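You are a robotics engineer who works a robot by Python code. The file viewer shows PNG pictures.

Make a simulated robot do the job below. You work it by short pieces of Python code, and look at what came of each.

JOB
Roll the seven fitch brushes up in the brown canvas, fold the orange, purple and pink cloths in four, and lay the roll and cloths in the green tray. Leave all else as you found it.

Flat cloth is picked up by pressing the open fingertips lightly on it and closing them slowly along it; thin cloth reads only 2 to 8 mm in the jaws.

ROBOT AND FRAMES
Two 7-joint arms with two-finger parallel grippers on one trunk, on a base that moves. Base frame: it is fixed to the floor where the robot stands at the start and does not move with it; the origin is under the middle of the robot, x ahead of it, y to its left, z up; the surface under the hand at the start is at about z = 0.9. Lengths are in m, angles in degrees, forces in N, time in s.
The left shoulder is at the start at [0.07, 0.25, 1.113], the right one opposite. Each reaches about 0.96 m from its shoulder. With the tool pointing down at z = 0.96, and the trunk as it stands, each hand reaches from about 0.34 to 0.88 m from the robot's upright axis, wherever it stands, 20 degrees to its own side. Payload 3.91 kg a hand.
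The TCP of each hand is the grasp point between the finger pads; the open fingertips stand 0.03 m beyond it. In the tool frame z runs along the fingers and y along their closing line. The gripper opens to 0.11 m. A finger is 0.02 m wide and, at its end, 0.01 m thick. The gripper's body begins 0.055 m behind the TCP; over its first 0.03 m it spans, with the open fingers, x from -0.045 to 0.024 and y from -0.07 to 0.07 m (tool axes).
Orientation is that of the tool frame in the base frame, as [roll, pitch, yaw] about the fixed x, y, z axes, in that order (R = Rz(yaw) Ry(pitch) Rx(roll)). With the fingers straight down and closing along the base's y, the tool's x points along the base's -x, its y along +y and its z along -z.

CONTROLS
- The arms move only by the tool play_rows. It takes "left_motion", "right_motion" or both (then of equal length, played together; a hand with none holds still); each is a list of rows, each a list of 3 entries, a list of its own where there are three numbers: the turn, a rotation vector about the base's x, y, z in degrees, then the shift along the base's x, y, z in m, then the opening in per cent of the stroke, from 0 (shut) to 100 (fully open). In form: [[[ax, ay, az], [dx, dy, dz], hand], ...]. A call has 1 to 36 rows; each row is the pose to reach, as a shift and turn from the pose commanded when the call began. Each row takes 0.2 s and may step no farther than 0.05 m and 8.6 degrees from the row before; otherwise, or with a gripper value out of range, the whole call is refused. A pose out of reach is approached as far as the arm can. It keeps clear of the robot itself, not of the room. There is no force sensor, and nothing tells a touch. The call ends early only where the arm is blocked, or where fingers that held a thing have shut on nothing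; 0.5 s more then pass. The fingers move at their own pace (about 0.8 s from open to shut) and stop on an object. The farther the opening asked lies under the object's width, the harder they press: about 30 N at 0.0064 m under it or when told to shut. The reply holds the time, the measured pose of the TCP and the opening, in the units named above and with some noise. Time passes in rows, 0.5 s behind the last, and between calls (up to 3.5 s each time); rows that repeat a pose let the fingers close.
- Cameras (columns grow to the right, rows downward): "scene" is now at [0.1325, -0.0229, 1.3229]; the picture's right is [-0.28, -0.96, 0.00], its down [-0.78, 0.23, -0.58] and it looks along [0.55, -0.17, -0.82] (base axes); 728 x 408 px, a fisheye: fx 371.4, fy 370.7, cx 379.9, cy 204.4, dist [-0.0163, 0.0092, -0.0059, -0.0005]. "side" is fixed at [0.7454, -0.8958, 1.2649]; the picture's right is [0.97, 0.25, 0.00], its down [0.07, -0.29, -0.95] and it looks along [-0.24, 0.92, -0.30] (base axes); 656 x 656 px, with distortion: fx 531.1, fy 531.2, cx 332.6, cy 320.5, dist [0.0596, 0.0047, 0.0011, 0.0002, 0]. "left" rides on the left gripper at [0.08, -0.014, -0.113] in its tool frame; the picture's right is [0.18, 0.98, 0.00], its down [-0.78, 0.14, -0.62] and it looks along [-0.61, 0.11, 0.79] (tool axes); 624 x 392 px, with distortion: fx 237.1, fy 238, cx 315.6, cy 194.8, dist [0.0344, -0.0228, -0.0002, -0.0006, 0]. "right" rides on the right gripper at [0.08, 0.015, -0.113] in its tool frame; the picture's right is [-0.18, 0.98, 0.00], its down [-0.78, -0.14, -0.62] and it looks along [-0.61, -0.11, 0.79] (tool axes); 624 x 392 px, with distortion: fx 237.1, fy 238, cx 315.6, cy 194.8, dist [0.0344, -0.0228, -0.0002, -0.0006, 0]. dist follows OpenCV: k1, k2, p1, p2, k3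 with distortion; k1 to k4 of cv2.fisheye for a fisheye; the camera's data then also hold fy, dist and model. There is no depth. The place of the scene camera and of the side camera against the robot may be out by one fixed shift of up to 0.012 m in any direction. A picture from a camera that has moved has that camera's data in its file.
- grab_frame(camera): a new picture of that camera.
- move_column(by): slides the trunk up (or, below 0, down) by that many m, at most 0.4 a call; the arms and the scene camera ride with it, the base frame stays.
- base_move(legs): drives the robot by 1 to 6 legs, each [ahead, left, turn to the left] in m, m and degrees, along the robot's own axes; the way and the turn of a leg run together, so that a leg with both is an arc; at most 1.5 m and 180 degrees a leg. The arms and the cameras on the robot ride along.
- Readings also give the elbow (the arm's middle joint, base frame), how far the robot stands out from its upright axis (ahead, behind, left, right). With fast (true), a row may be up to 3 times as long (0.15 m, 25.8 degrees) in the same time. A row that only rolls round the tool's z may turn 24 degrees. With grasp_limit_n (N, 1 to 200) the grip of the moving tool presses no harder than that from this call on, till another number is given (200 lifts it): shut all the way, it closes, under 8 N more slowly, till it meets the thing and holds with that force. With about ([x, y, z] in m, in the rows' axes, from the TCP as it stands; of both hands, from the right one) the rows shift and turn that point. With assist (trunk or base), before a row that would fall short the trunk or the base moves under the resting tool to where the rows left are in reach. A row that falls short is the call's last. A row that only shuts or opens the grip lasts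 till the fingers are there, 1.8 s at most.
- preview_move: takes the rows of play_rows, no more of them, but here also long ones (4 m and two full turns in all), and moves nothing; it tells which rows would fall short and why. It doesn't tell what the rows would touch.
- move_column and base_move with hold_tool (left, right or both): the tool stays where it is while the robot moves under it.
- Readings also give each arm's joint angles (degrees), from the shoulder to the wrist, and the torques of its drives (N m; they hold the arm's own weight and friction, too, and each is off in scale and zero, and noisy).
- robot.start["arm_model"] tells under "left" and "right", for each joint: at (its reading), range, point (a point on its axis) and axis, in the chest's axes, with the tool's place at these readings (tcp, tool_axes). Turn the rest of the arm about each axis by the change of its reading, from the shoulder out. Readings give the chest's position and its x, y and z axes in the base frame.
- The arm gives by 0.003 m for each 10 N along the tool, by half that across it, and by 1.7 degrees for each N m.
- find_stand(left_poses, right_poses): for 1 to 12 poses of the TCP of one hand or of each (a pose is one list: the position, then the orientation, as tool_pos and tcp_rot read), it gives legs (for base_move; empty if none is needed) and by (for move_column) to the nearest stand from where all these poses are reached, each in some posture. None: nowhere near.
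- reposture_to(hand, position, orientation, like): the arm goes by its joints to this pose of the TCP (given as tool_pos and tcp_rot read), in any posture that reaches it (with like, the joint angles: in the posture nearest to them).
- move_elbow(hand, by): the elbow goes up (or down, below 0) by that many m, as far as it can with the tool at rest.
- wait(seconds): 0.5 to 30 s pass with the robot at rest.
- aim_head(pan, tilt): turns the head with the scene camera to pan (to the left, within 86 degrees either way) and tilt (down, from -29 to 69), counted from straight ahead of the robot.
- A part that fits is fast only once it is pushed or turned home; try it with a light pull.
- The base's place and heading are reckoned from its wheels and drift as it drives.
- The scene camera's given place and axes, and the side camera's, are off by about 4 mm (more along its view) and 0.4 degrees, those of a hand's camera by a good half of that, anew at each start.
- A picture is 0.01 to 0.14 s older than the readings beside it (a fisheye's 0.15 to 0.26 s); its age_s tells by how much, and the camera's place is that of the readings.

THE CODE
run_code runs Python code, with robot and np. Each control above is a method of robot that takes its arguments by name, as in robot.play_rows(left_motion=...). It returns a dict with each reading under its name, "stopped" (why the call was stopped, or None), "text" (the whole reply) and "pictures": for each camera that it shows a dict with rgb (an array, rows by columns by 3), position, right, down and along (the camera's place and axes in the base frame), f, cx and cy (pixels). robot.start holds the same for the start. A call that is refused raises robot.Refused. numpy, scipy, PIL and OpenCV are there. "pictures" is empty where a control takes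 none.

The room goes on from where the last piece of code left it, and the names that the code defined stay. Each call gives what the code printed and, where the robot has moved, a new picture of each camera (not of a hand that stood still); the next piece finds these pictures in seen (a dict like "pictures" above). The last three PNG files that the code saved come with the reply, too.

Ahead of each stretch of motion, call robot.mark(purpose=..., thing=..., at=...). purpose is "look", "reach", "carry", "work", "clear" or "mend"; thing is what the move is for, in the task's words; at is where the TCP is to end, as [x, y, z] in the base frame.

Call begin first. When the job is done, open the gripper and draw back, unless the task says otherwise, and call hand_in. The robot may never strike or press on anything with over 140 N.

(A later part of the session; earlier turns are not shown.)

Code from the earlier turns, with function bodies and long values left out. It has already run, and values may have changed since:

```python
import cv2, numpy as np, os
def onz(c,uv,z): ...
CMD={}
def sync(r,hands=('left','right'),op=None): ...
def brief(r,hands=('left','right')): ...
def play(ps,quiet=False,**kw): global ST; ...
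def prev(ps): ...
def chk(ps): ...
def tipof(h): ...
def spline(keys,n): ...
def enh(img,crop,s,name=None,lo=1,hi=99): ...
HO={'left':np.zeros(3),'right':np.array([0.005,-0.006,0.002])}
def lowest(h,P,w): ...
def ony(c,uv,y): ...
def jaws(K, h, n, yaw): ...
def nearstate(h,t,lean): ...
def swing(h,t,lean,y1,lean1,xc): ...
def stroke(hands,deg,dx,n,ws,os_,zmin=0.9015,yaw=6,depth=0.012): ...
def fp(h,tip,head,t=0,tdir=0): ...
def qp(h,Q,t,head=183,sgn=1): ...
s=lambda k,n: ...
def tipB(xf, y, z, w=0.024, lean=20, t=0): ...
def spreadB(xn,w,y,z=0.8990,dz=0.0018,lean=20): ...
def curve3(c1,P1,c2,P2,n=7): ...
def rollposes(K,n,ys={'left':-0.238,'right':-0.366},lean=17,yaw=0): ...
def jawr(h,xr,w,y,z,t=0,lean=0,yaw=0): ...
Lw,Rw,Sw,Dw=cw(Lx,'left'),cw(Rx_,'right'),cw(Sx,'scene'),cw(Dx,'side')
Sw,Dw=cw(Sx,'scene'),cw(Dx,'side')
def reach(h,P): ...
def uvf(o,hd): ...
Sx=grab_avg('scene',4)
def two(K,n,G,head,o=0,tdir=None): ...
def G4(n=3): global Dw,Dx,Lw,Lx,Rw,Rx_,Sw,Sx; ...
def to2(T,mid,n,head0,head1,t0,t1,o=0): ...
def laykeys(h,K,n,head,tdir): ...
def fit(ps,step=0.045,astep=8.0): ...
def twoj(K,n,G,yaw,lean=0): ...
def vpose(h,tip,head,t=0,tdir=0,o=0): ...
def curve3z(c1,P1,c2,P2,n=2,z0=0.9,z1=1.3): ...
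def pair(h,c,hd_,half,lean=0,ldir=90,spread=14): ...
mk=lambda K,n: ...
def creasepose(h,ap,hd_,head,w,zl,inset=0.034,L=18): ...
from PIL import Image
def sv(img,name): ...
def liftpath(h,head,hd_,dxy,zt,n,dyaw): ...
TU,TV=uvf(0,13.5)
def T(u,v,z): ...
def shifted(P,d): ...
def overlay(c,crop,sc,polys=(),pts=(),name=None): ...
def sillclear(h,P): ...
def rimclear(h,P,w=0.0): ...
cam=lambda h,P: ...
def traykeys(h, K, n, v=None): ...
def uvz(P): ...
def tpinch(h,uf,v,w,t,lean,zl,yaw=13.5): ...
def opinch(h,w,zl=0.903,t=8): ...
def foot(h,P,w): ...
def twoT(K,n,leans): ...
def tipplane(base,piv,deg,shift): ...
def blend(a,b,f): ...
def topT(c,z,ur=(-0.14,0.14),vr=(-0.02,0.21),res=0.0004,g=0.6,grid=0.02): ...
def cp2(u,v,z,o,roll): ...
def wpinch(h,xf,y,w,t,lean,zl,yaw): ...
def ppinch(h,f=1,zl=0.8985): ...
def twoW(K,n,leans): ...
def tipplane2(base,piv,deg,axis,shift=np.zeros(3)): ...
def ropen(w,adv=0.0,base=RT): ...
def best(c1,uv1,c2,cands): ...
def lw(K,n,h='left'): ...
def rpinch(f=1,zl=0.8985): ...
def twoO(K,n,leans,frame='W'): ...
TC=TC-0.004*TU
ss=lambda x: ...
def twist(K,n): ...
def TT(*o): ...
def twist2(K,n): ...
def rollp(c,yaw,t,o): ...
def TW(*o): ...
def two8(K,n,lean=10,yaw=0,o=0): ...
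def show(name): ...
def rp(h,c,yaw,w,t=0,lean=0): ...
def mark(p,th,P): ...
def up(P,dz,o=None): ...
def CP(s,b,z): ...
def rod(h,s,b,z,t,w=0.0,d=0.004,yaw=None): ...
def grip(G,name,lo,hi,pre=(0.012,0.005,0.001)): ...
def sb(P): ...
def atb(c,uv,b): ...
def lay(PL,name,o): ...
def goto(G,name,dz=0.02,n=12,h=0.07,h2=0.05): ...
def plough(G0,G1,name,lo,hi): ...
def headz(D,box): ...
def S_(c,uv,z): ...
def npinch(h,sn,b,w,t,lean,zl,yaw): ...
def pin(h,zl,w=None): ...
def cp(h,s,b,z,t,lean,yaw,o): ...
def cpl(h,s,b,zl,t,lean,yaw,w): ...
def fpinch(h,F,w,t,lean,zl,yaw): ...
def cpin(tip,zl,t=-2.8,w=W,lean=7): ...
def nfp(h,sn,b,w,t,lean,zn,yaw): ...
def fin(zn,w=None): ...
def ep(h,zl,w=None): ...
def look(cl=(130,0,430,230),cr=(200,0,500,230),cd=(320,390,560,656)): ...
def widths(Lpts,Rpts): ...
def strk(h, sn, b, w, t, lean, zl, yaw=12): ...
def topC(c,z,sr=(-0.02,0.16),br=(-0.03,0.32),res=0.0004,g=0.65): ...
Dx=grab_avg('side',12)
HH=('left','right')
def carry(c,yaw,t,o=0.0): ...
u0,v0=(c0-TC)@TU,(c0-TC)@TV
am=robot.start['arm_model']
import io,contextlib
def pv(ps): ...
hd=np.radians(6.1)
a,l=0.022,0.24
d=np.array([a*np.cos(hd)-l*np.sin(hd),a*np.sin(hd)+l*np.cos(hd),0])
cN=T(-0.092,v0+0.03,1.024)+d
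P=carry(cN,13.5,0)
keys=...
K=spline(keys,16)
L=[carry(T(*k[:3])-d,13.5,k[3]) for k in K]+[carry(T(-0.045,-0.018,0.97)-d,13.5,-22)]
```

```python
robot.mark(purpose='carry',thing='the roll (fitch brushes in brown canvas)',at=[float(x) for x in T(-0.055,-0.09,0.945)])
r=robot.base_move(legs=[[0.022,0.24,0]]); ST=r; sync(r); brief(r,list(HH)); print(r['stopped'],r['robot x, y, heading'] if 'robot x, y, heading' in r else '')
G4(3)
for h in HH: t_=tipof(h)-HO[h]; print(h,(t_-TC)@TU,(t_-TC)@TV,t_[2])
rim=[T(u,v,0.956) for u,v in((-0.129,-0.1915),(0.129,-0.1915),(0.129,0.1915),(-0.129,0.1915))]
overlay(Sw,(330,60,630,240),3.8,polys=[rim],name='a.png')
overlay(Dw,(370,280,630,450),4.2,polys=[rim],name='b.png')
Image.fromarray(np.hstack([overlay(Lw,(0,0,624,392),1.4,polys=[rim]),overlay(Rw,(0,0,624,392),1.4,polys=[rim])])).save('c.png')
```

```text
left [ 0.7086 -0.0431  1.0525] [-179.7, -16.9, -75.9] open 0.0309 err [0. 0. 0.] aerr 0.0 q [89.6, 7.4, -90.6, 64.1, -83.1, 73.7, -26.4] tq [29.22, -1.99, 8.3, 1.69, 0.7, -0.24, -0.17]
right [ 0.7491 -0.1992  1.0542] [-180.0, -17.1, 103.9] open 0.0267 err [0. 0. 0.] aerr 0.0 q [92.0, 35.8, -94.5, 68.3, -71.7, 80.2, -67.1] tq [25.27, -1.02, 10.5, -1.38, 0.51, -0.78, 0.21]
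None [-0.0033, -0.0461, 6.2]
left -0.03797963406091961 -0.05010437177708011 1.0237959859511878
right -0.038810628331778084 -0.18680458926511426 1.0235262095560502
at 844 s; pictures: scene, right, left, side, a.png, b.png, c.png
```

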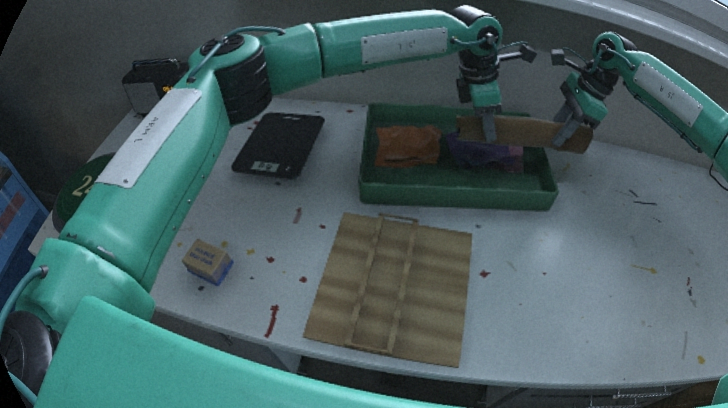

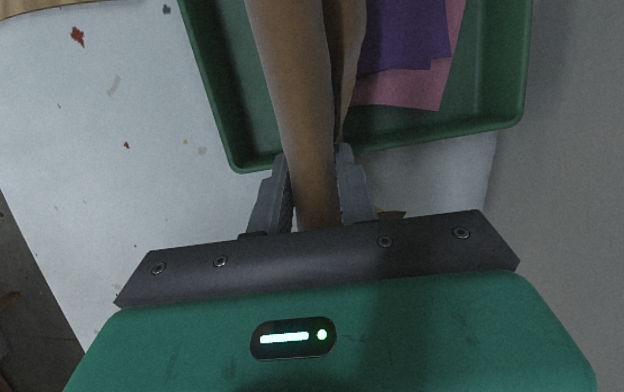

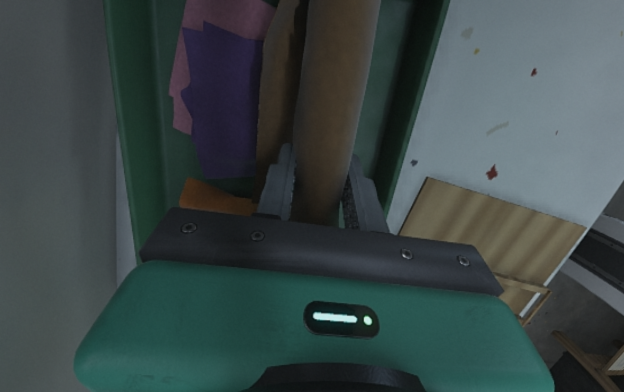

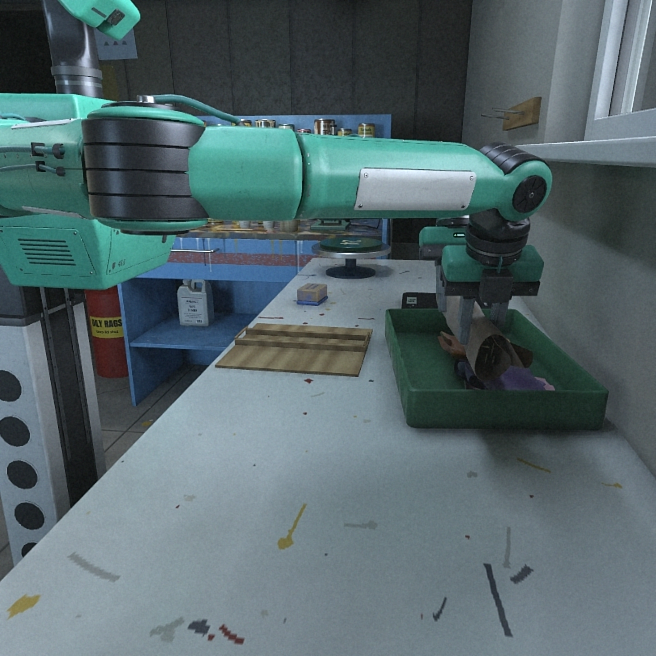

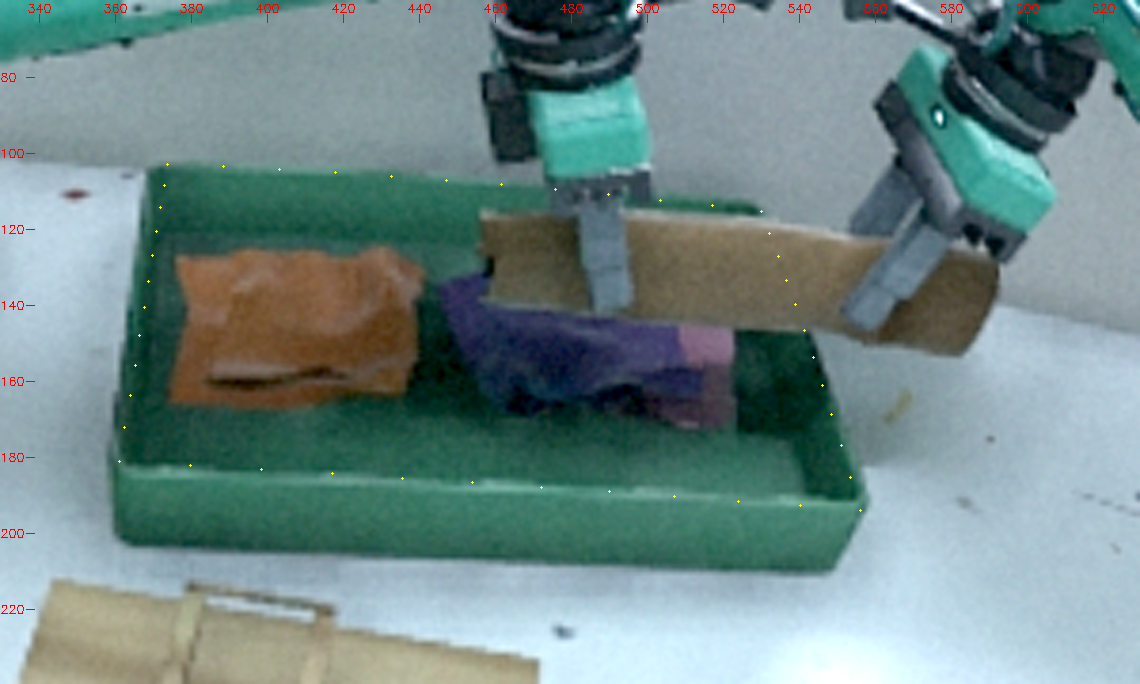

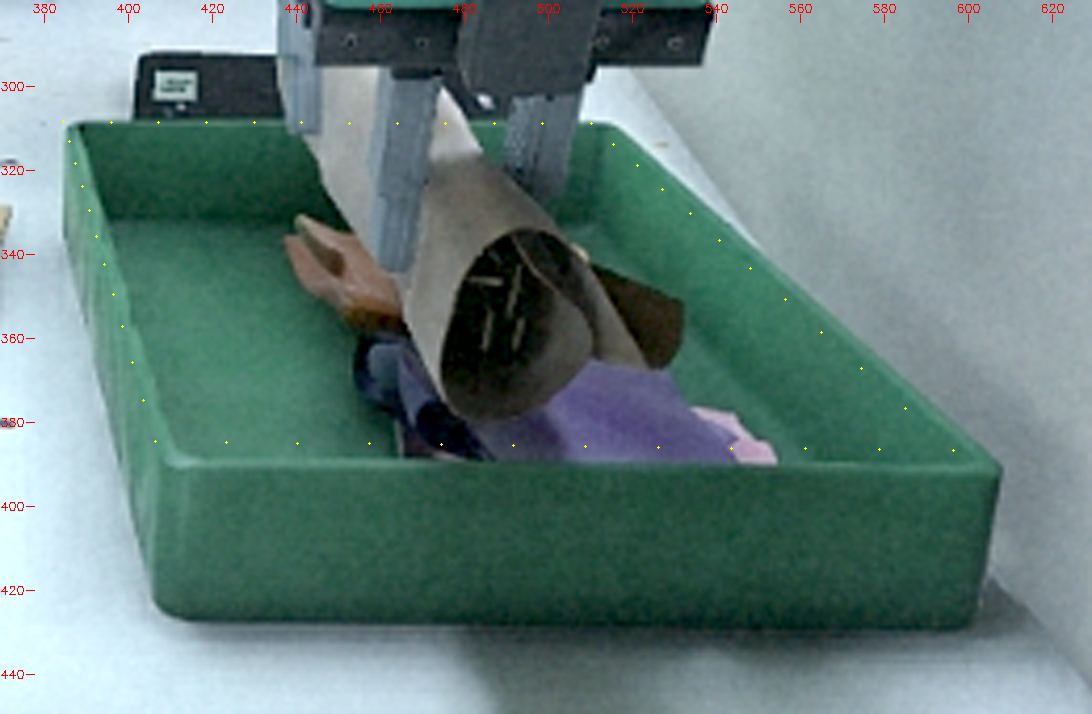

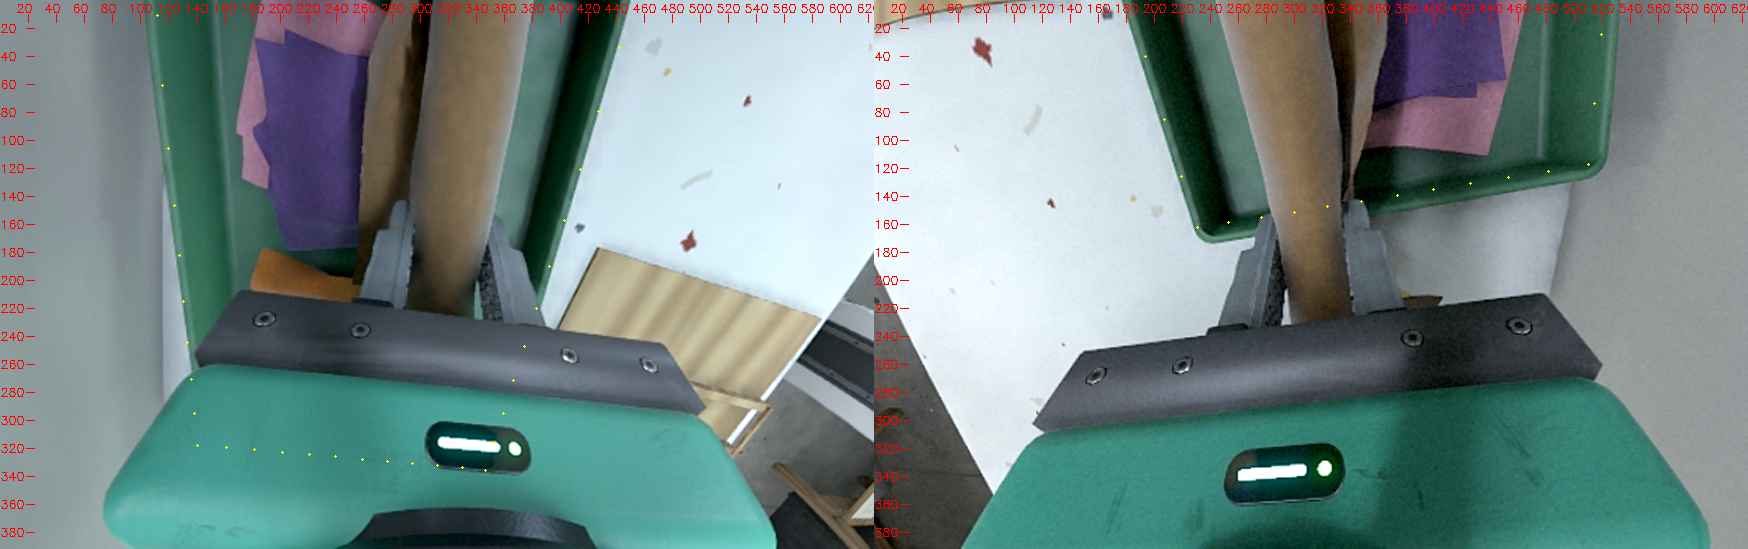

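```python
tipw={h:tipof(h)-HO[h] for h in HH}; R0={h:CMD[h]['R'].copy() for h in HH}
c0=(tipw['left']+tipw['right'])/2; ax0=tipw['left']-tipw['right']; yaw0=np.degrees(np.arctan2(-ax0[0],ax0[1])); print(np.linalg.norm(ax0),yaw0)
uc,vc=(c0-TC)@TU,(c0-TC)@TV
keys=[[uc,vc,c0[2],0,yaw0],[-0.06,-0.075,1.018,-4,13.7],[-0.084,-0.032,1.003,-15,13.6],[-0.094,-0.017,0.982,-29,13.6],[-0.097,-0.015,0.958,-39,13.6]]
K=spline(keys,11); L=[carry(T(*k[:3]),k[4],k[3]) for k in K]
ps={h:[l[h] for l in L] for h in HH}
L2=[carry(T(*k[:3]),13.6,k[3]) for k in ([-0.096,-0.015,0.943,-39],[-0.083,-0.015,0.931,-36],[-0.07,-0.015,0.919,-31],[-0.045,-0.015,0.97,-22])]
chk(ps); tx=pv({h:ps[h]+[l[h] for l in L2] for h in HH}); print(tx)
sc=min(sillclear(h,P) for h in HH for P in ps[h]); rc=min(rimclear(h,P,0.031) for h in HH for P in ps[h]); print(sc,rc)
assert 'every row' in tx and sc>0.025 and rc>0.005
robot.mark(purpose='carry',thing='the roll (fitch brushes in brown canvas)',at=[float(x) for x in L2[2]['right'][0]])
try: r=play(ps)
except RuntimeError as e: print(e)
G4(3)
overlay(Sw,(330,60,630,240),3.8,polys=[rim],name='a.png')
overlay(Dw,(370,280,560,440),5.6,polys=[rim],name='b.png')
Image.fromarray(np.hstack([overlay(Lw,(160,0,480,260),2.5,polys=[rim]),overlay(Rw,(160,0,480,260),2.5,polys=[rim])])).save('c.png')
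```

```text
0.13670300944769803 13.151705908575346
left 11 max step 0.020 max turn 5.4
right 11 max step 0.020 max turn 5.4
every row is in reach
0.029775396474388847 0.016993574322272123
left [0.645  0.0488 0.9808] [140.4, -12.6, -64.8] open 0.0306 err [0.0004 0.0008 0.0002] aerr 0.3 q [78.5, 12.9, -86.3, 53.4, -60.2, 95.6, -35.1] tq [30.84, -1.15, 6.91, 2.39, 1.0, -0.01, -0.07]
right [ 0.6866 -0.1077  0.982 ] [-139.7, -13.7, 93.3] open 0.026 err [ 0.0006  0.0002 -0.0001] aerr 0.1 q [83.0, 13.9, -96.9, 41.6, -57.4, 108.3, -62.2] tq [27.2, 0.15, 6.69, 0.58, 0.86, 0.31, 0.01]
at 847 s; pictures: scene, right, left, side, a.png, b.png, c.png
```

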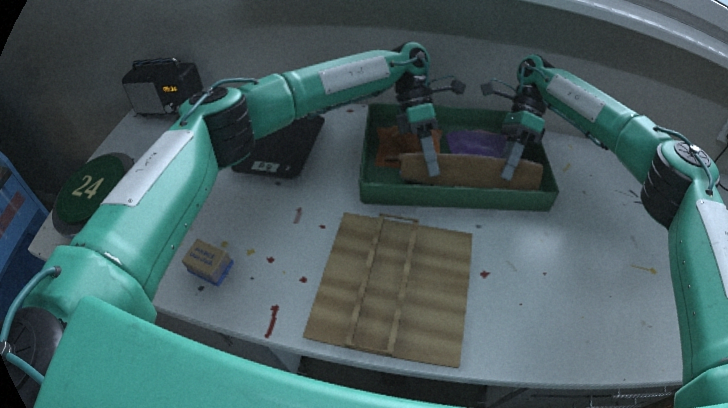

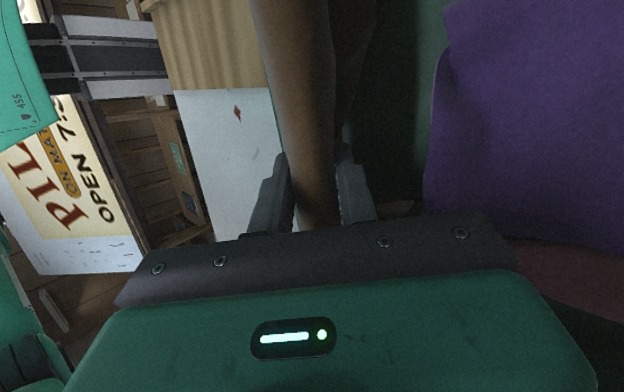

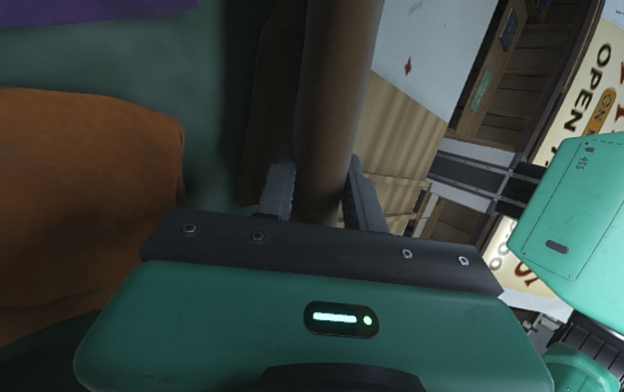

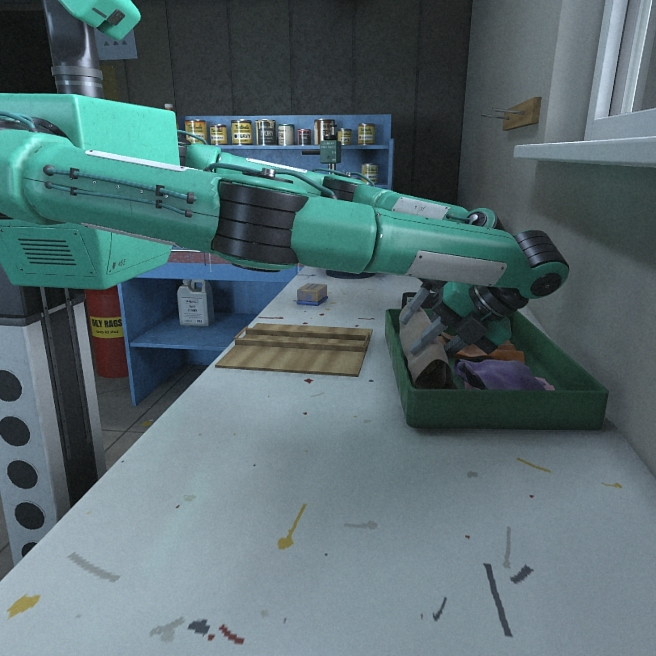

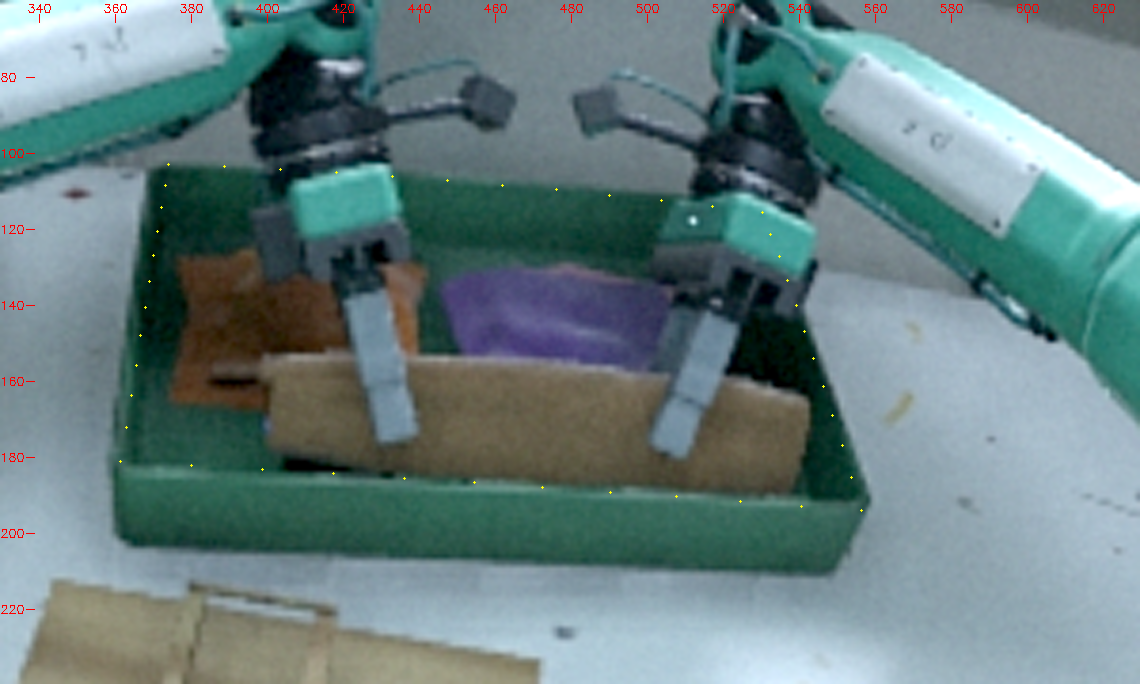

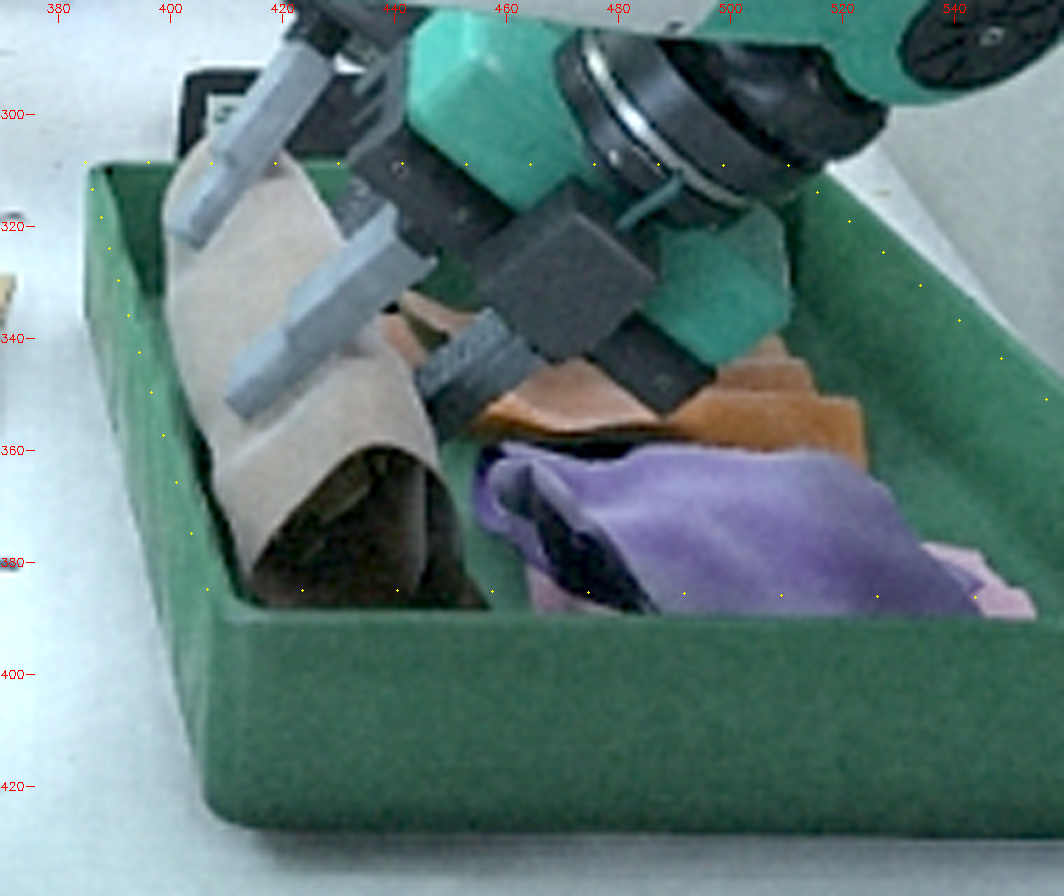

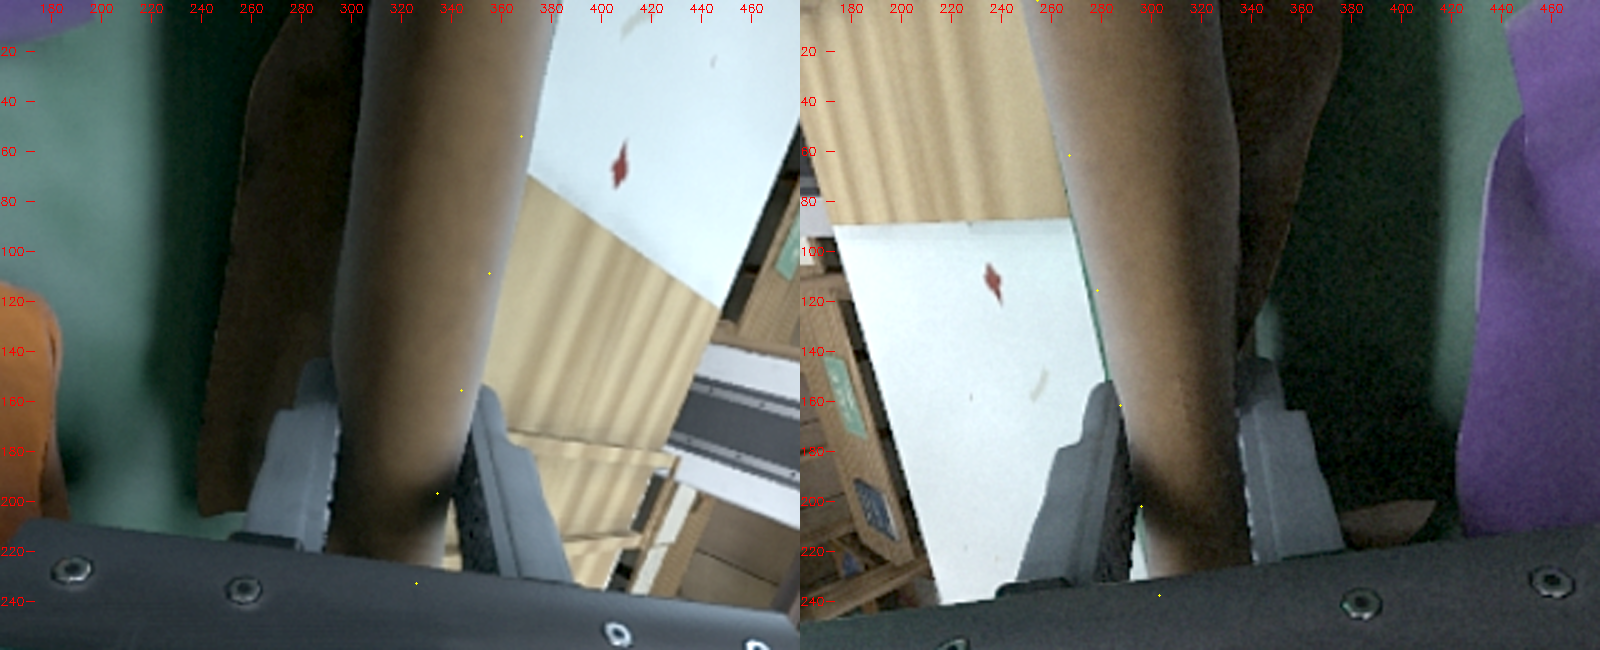

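```python
G4(6)
def g2(c,crop,sc,mx=60):
    im=np.asarray(c['rgb']).astype(float)[crop[1]:crop[3],crop[0]:crop[2]]
    return enh((255*np.clip(im/mx,0,1)).astype(np.uint8),(0,0,crop[2]-crop[0],crop[3]-crop[1]),sc)
print(TT((Lw,(258,38)),(Rw,(374,28))))
def atv(c,uv,v):
    a=onz(c,uv,0.95); b=onz(c,uv,0.90); a=np.array(a); b=np.array(b); f=(v-(a-TC)@TV)/((b-a)@TV); p=a+(b-a)*f; return np.round([(p-TC)@TU,v,p[2]],4)
print(atv(Lw,(238,206),0.125),atv(Lw,(250,110),0.055))
print('right corner',atv(Rw,(413,200),-0.15))
print('purple ridge',[atv(Dw,(463,361),v) for v in(-0.01,-0.03,-0.05)],[atv(Dw,(490,387),v) for v in(-0.1,-0.12)])
Image.fromarray(np.hstack([g2(Lw,(200,0,340,230),4.5),g2(Rw,(300,0,440,230),4.5)])).save('a.png')
```

```text
(array([-0.071, -0.011,  0.914]), [0.0003, 0.0003])
[-0.0845  0.125   0.8767] [-0.2259  0.055   0.6143]
right corner [-0.0694 -0.15    0.8596]
purple ridge [array([-0.0088, -0.01  ,  0.9201]), array([-0.0137, -0.03  ,  0.928 ]), array([-0.0186, -0.05  ,  0.9359])] [array([ 0.014 , -0.1   ,  0.9124]), array([ 0.0079, -0.12  ,  0.9214])]
at 847 s; pictures: a.png
```

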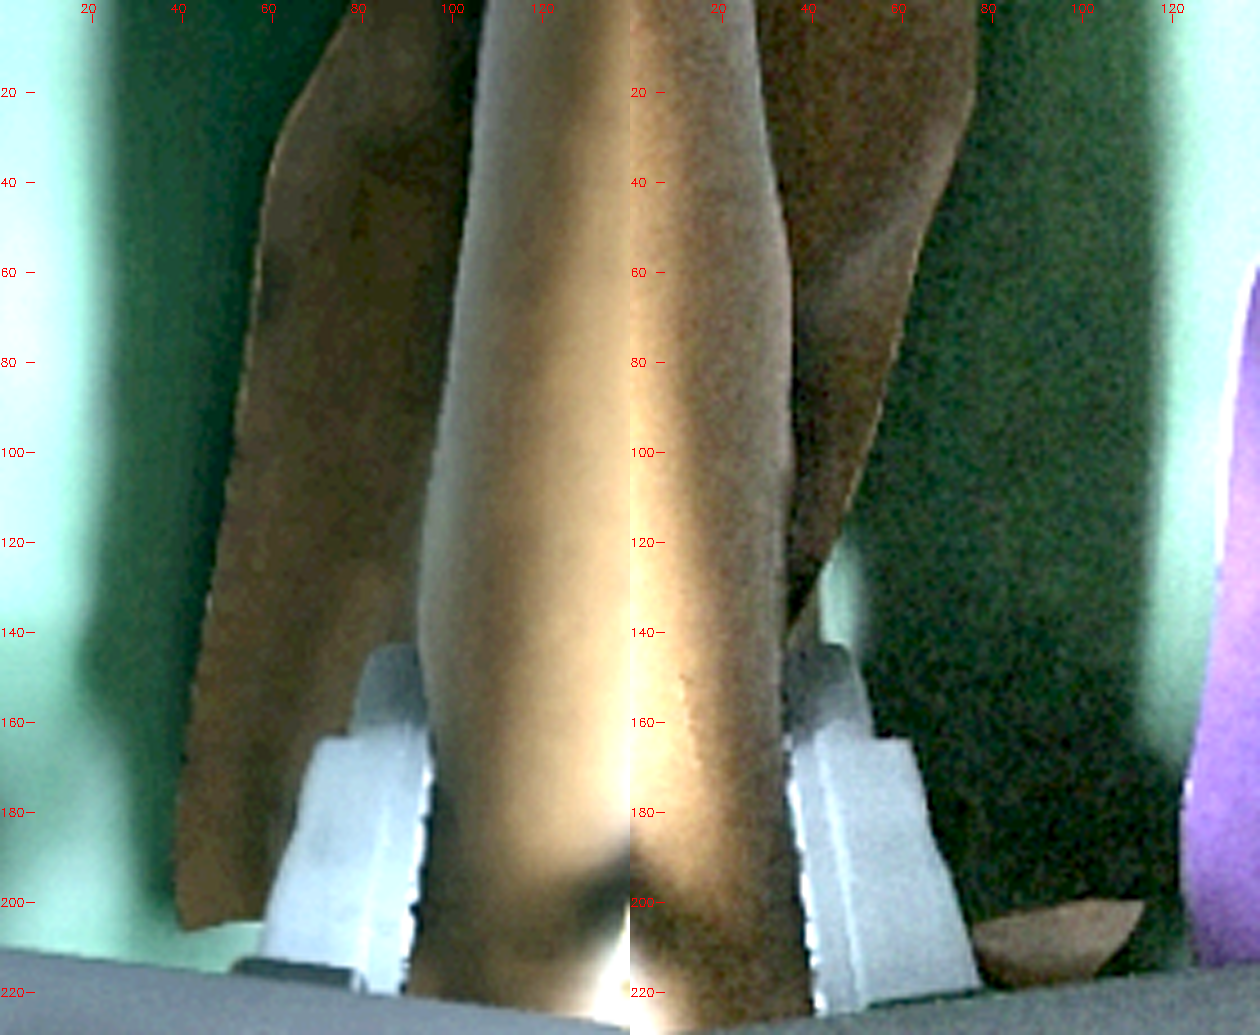

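```python
keys=[[-0.097,-0.015,0.958,-39],[-0.096,-0.015,0.946,-39.5],[-0.087,-0.015,0.9425,-39.5],[-0.074,-0.015,0.941,-39],[-0.062,-0.015,0.937,-38]]
K=spline(keys,8); L=[carry(T(*k[:3]),13.6,k[3]) for k in K]
ps={h:[l[h] for l in L] for h in HH}
chk(ps); tx=pv(ps); print(tx)
print(min(sillclear(h,P) for h in HH for P in ps[h]),min(rimclear(h,P,0.031) for h in HH for P in ps[h]),[lowest(h,ps[h][-1],0.03) for h in HH])
assert 'every row' in tx
robot.mark(purpose='carry',thing='the roll (fitch brushes in brown canvas)',at=[float(x) for x in L2[2]['right'][0]])
try: r=play(ps)
except RuntimeError as e: print(e)
G4(5)
enh(Sx['rgb'],(350,90,570,220),5,'a.png')
enh(Dx['rgb'],(380,280,540,420),6.5,'b.png')
Image.fromarray(np.hstack([g2(Lw,(200,0,340,230),4.5),g2(Rw,(300,0,440,230),4.5)])).save('c.png')
```

```text
left 8 max step 0.007 max turn 0.6
right 8 max step 0.007 max turn 0.6
every row is in reach
0.06877938002953256 0.00890887644506271 [[0.9196, 0.952], [0.9191, 0.9502]]
left [0.6802 0.0571 0.9594] [141.0, -12.4, -65.0] open 0.0307 err [ 0.002   0.0011 -0.0005] aerr 0.3 q [78.2, 6.2, -87.2, 37.5, -61.8, 99.0, -43.9] tq [30.87, -2.01, 5.53, 3.53, 1.45, 0.12, -0.23]
right [ 0.7227 -0.0984  0.9618] [-140.9, -13.8, 93.7] open 0.0256 err [0.0031 0.0014 0.0004] aerr 0.3 q [83.6, -3.6, -147.4, 9.4, -14.7, 112.0, -82.2] tq [28.11, -2.35, 2.19, -5.84, 1.0, 0.22, 0.02]
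at 850 s; pictures: scene, right, left, side, a.png, b.png, c.png
```

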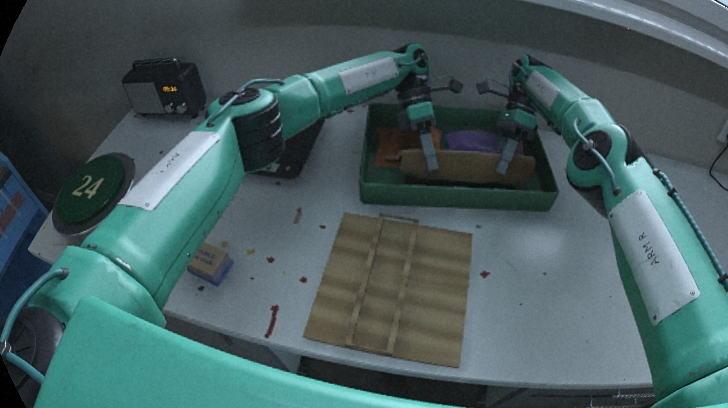

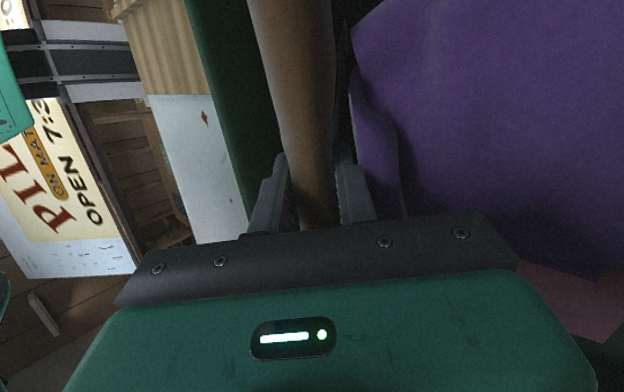

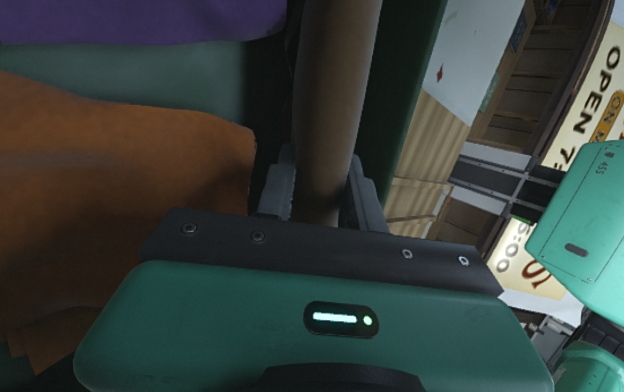

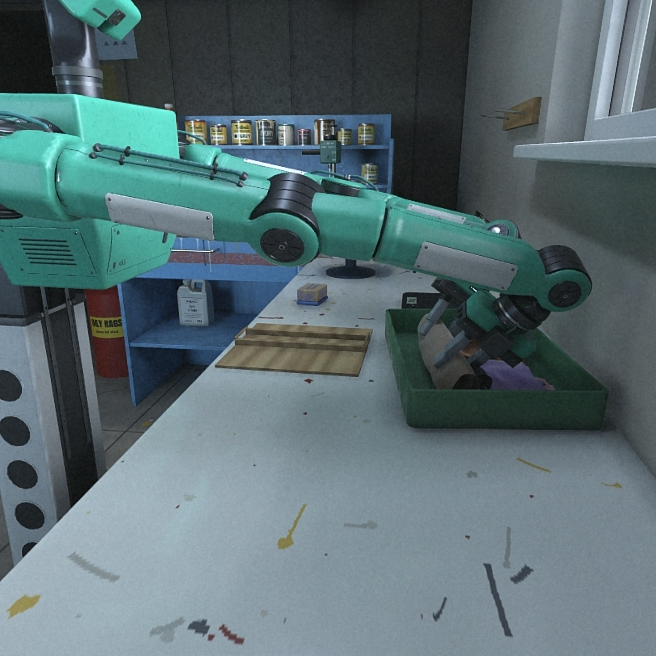

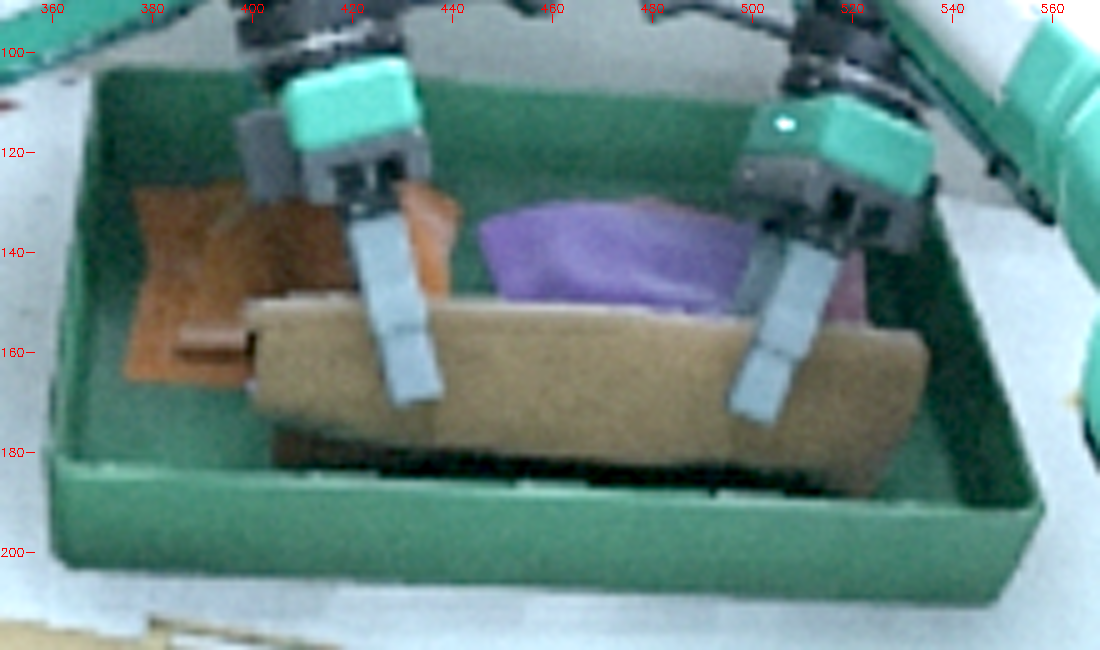

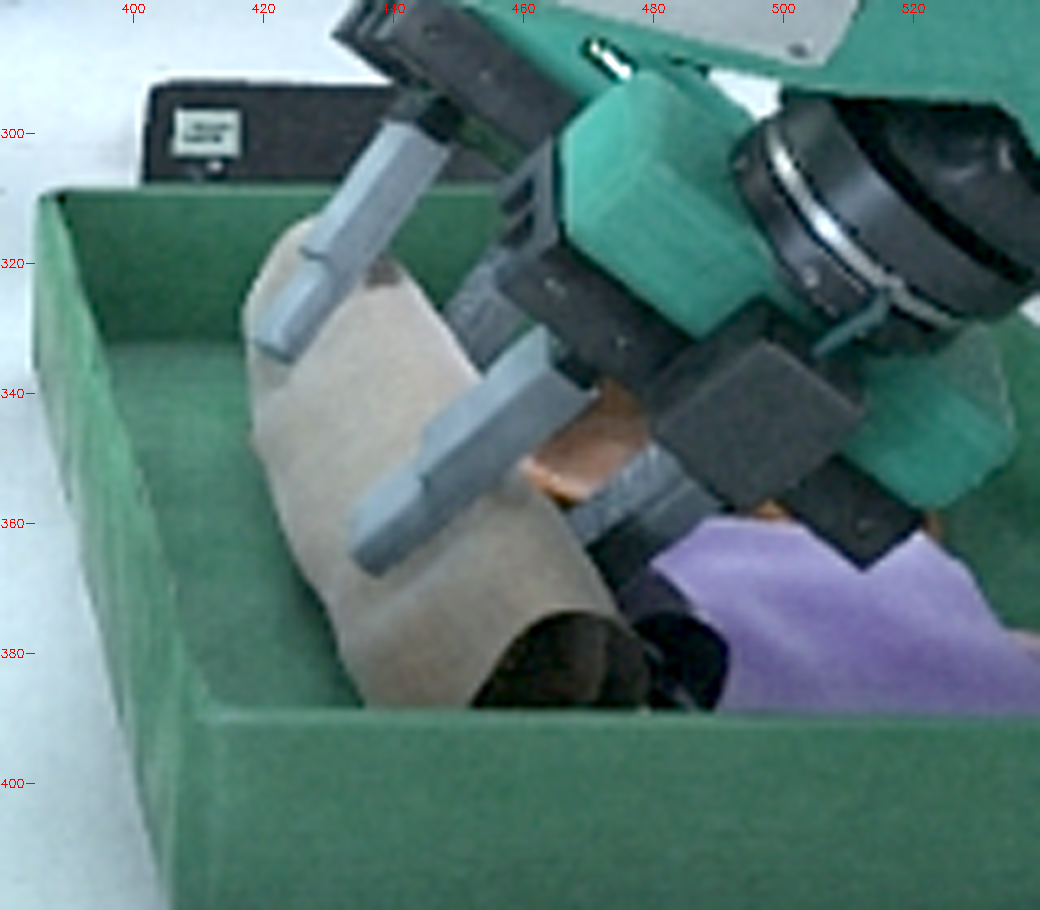

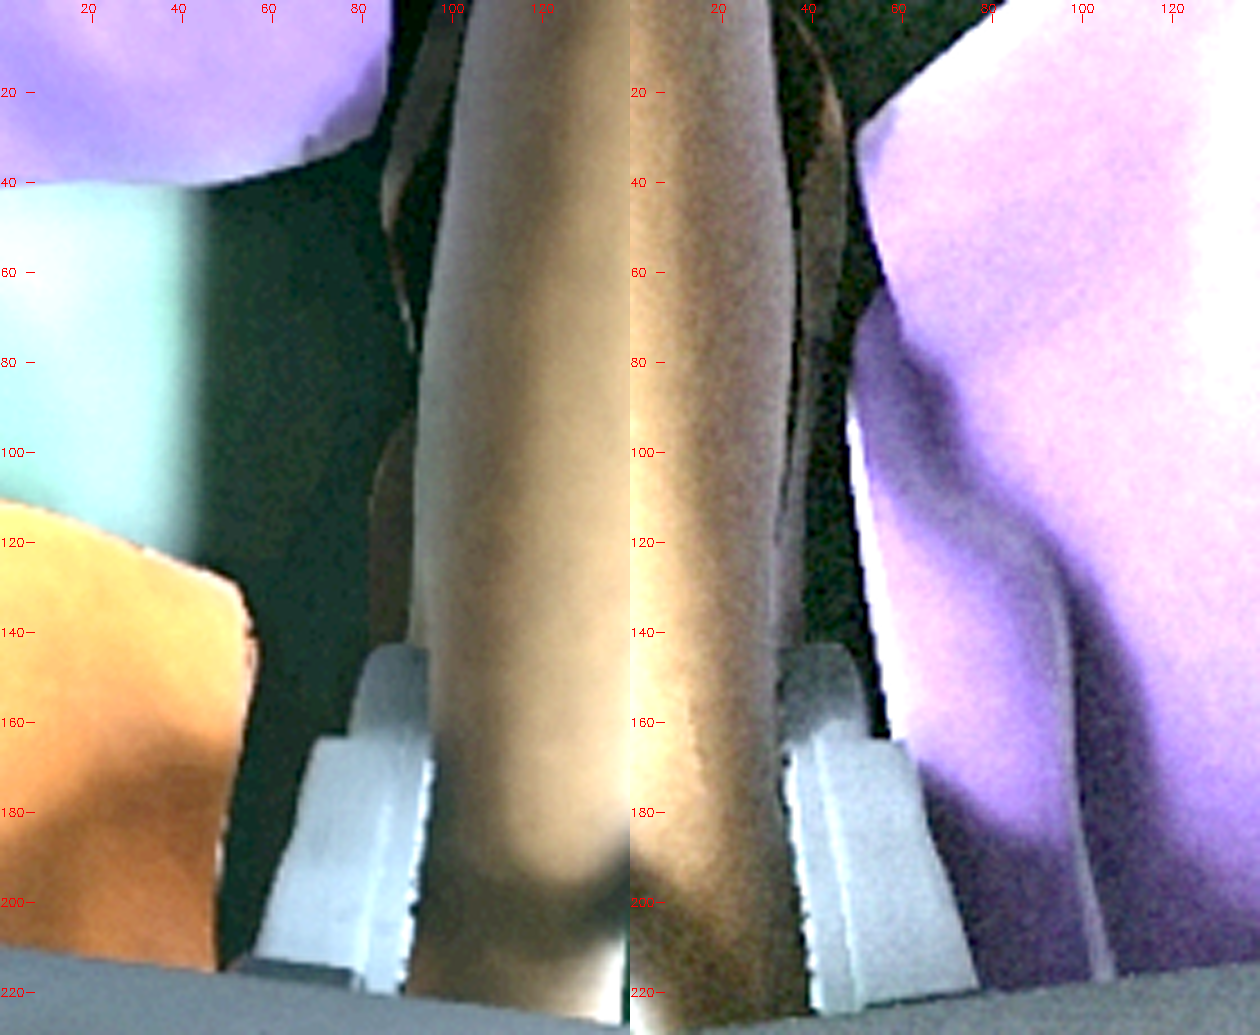

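```python
keys=[[-0.062,-0.015,0.937,-38],[-0.063,-0.015,0.928,-34],[-0.066,-0.015,0.9198,-30]]
K=spline(keys,5); L=[carry(T(*k[:3]),13.6,k[3]) for k in K]
ps={h:[l[h] for l in L] for h in HH}
chk(ps); tx=pv(ps); print(tx)
print([[lowest(h,P,0.03) for P in ps[h]] for h in HH])
assert 'every row' in tx
robot.mark(purpose='carry',thing='the roll (fitch brushes in brown canvas)',at=[float(x) for x in ps['right'][-1][0]])
try: r=play(ps)
except RuntimeError as e: print(e)
G4(5)
enh(Sx['rgb'],(350,90,570,220),5,'a.png')
enh(Dx['rgb'],(380,280,540,420),6.5,'b.png')
Image.fromarray(np.hstack([g2(Lw,(220,0,400,230),4),g2(Rw,(230,0,410,230),4)])).save('c.png')
```

```text
left 5 max step 0.004 max turn 1.6
right 5 max step 0.004 max turn 1.6
every row is in reach
[[[0.9164, 0.9511], [0.9134, 0.9504], [0.9105, 0.9497], [0.9077, 0.9492], [0.9051, 0.9488]], [[0.9159, 0.9493], [0.9129, 0.9486], [0.91, 0.948], [0.9072, 0.9475], [0.9046, 0.9471]]]
left [0.6712 0.0545 0.9451] [149.1, -14.2, -67.0] open 0.0308 err [0.0001 0.0002 0.0002] aerr 0.2 q [78.2, 11.4, -89.1, 49.7, -65.2, 89.3, -41.0] tq [30.42, -2.14, 6.37, 2.26, 0.97, -0.1, -0.14]
right [ 0.7133 -0.1014  0.9508] [-148.9, -15.0, 95.7] open 0.0245 err [0.0008 0.0002 0.0043] aerr 0.2 q [92.6, 6.5, -136.5, 37.5, -26.0, 91.6, -77.5] tq [23.43, -1.24, 4.08, -2.92, 0.41, -1.06, 0.01]
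at 852 s; pictures: scene, right, left, side, a.png, b.png, c.png
```

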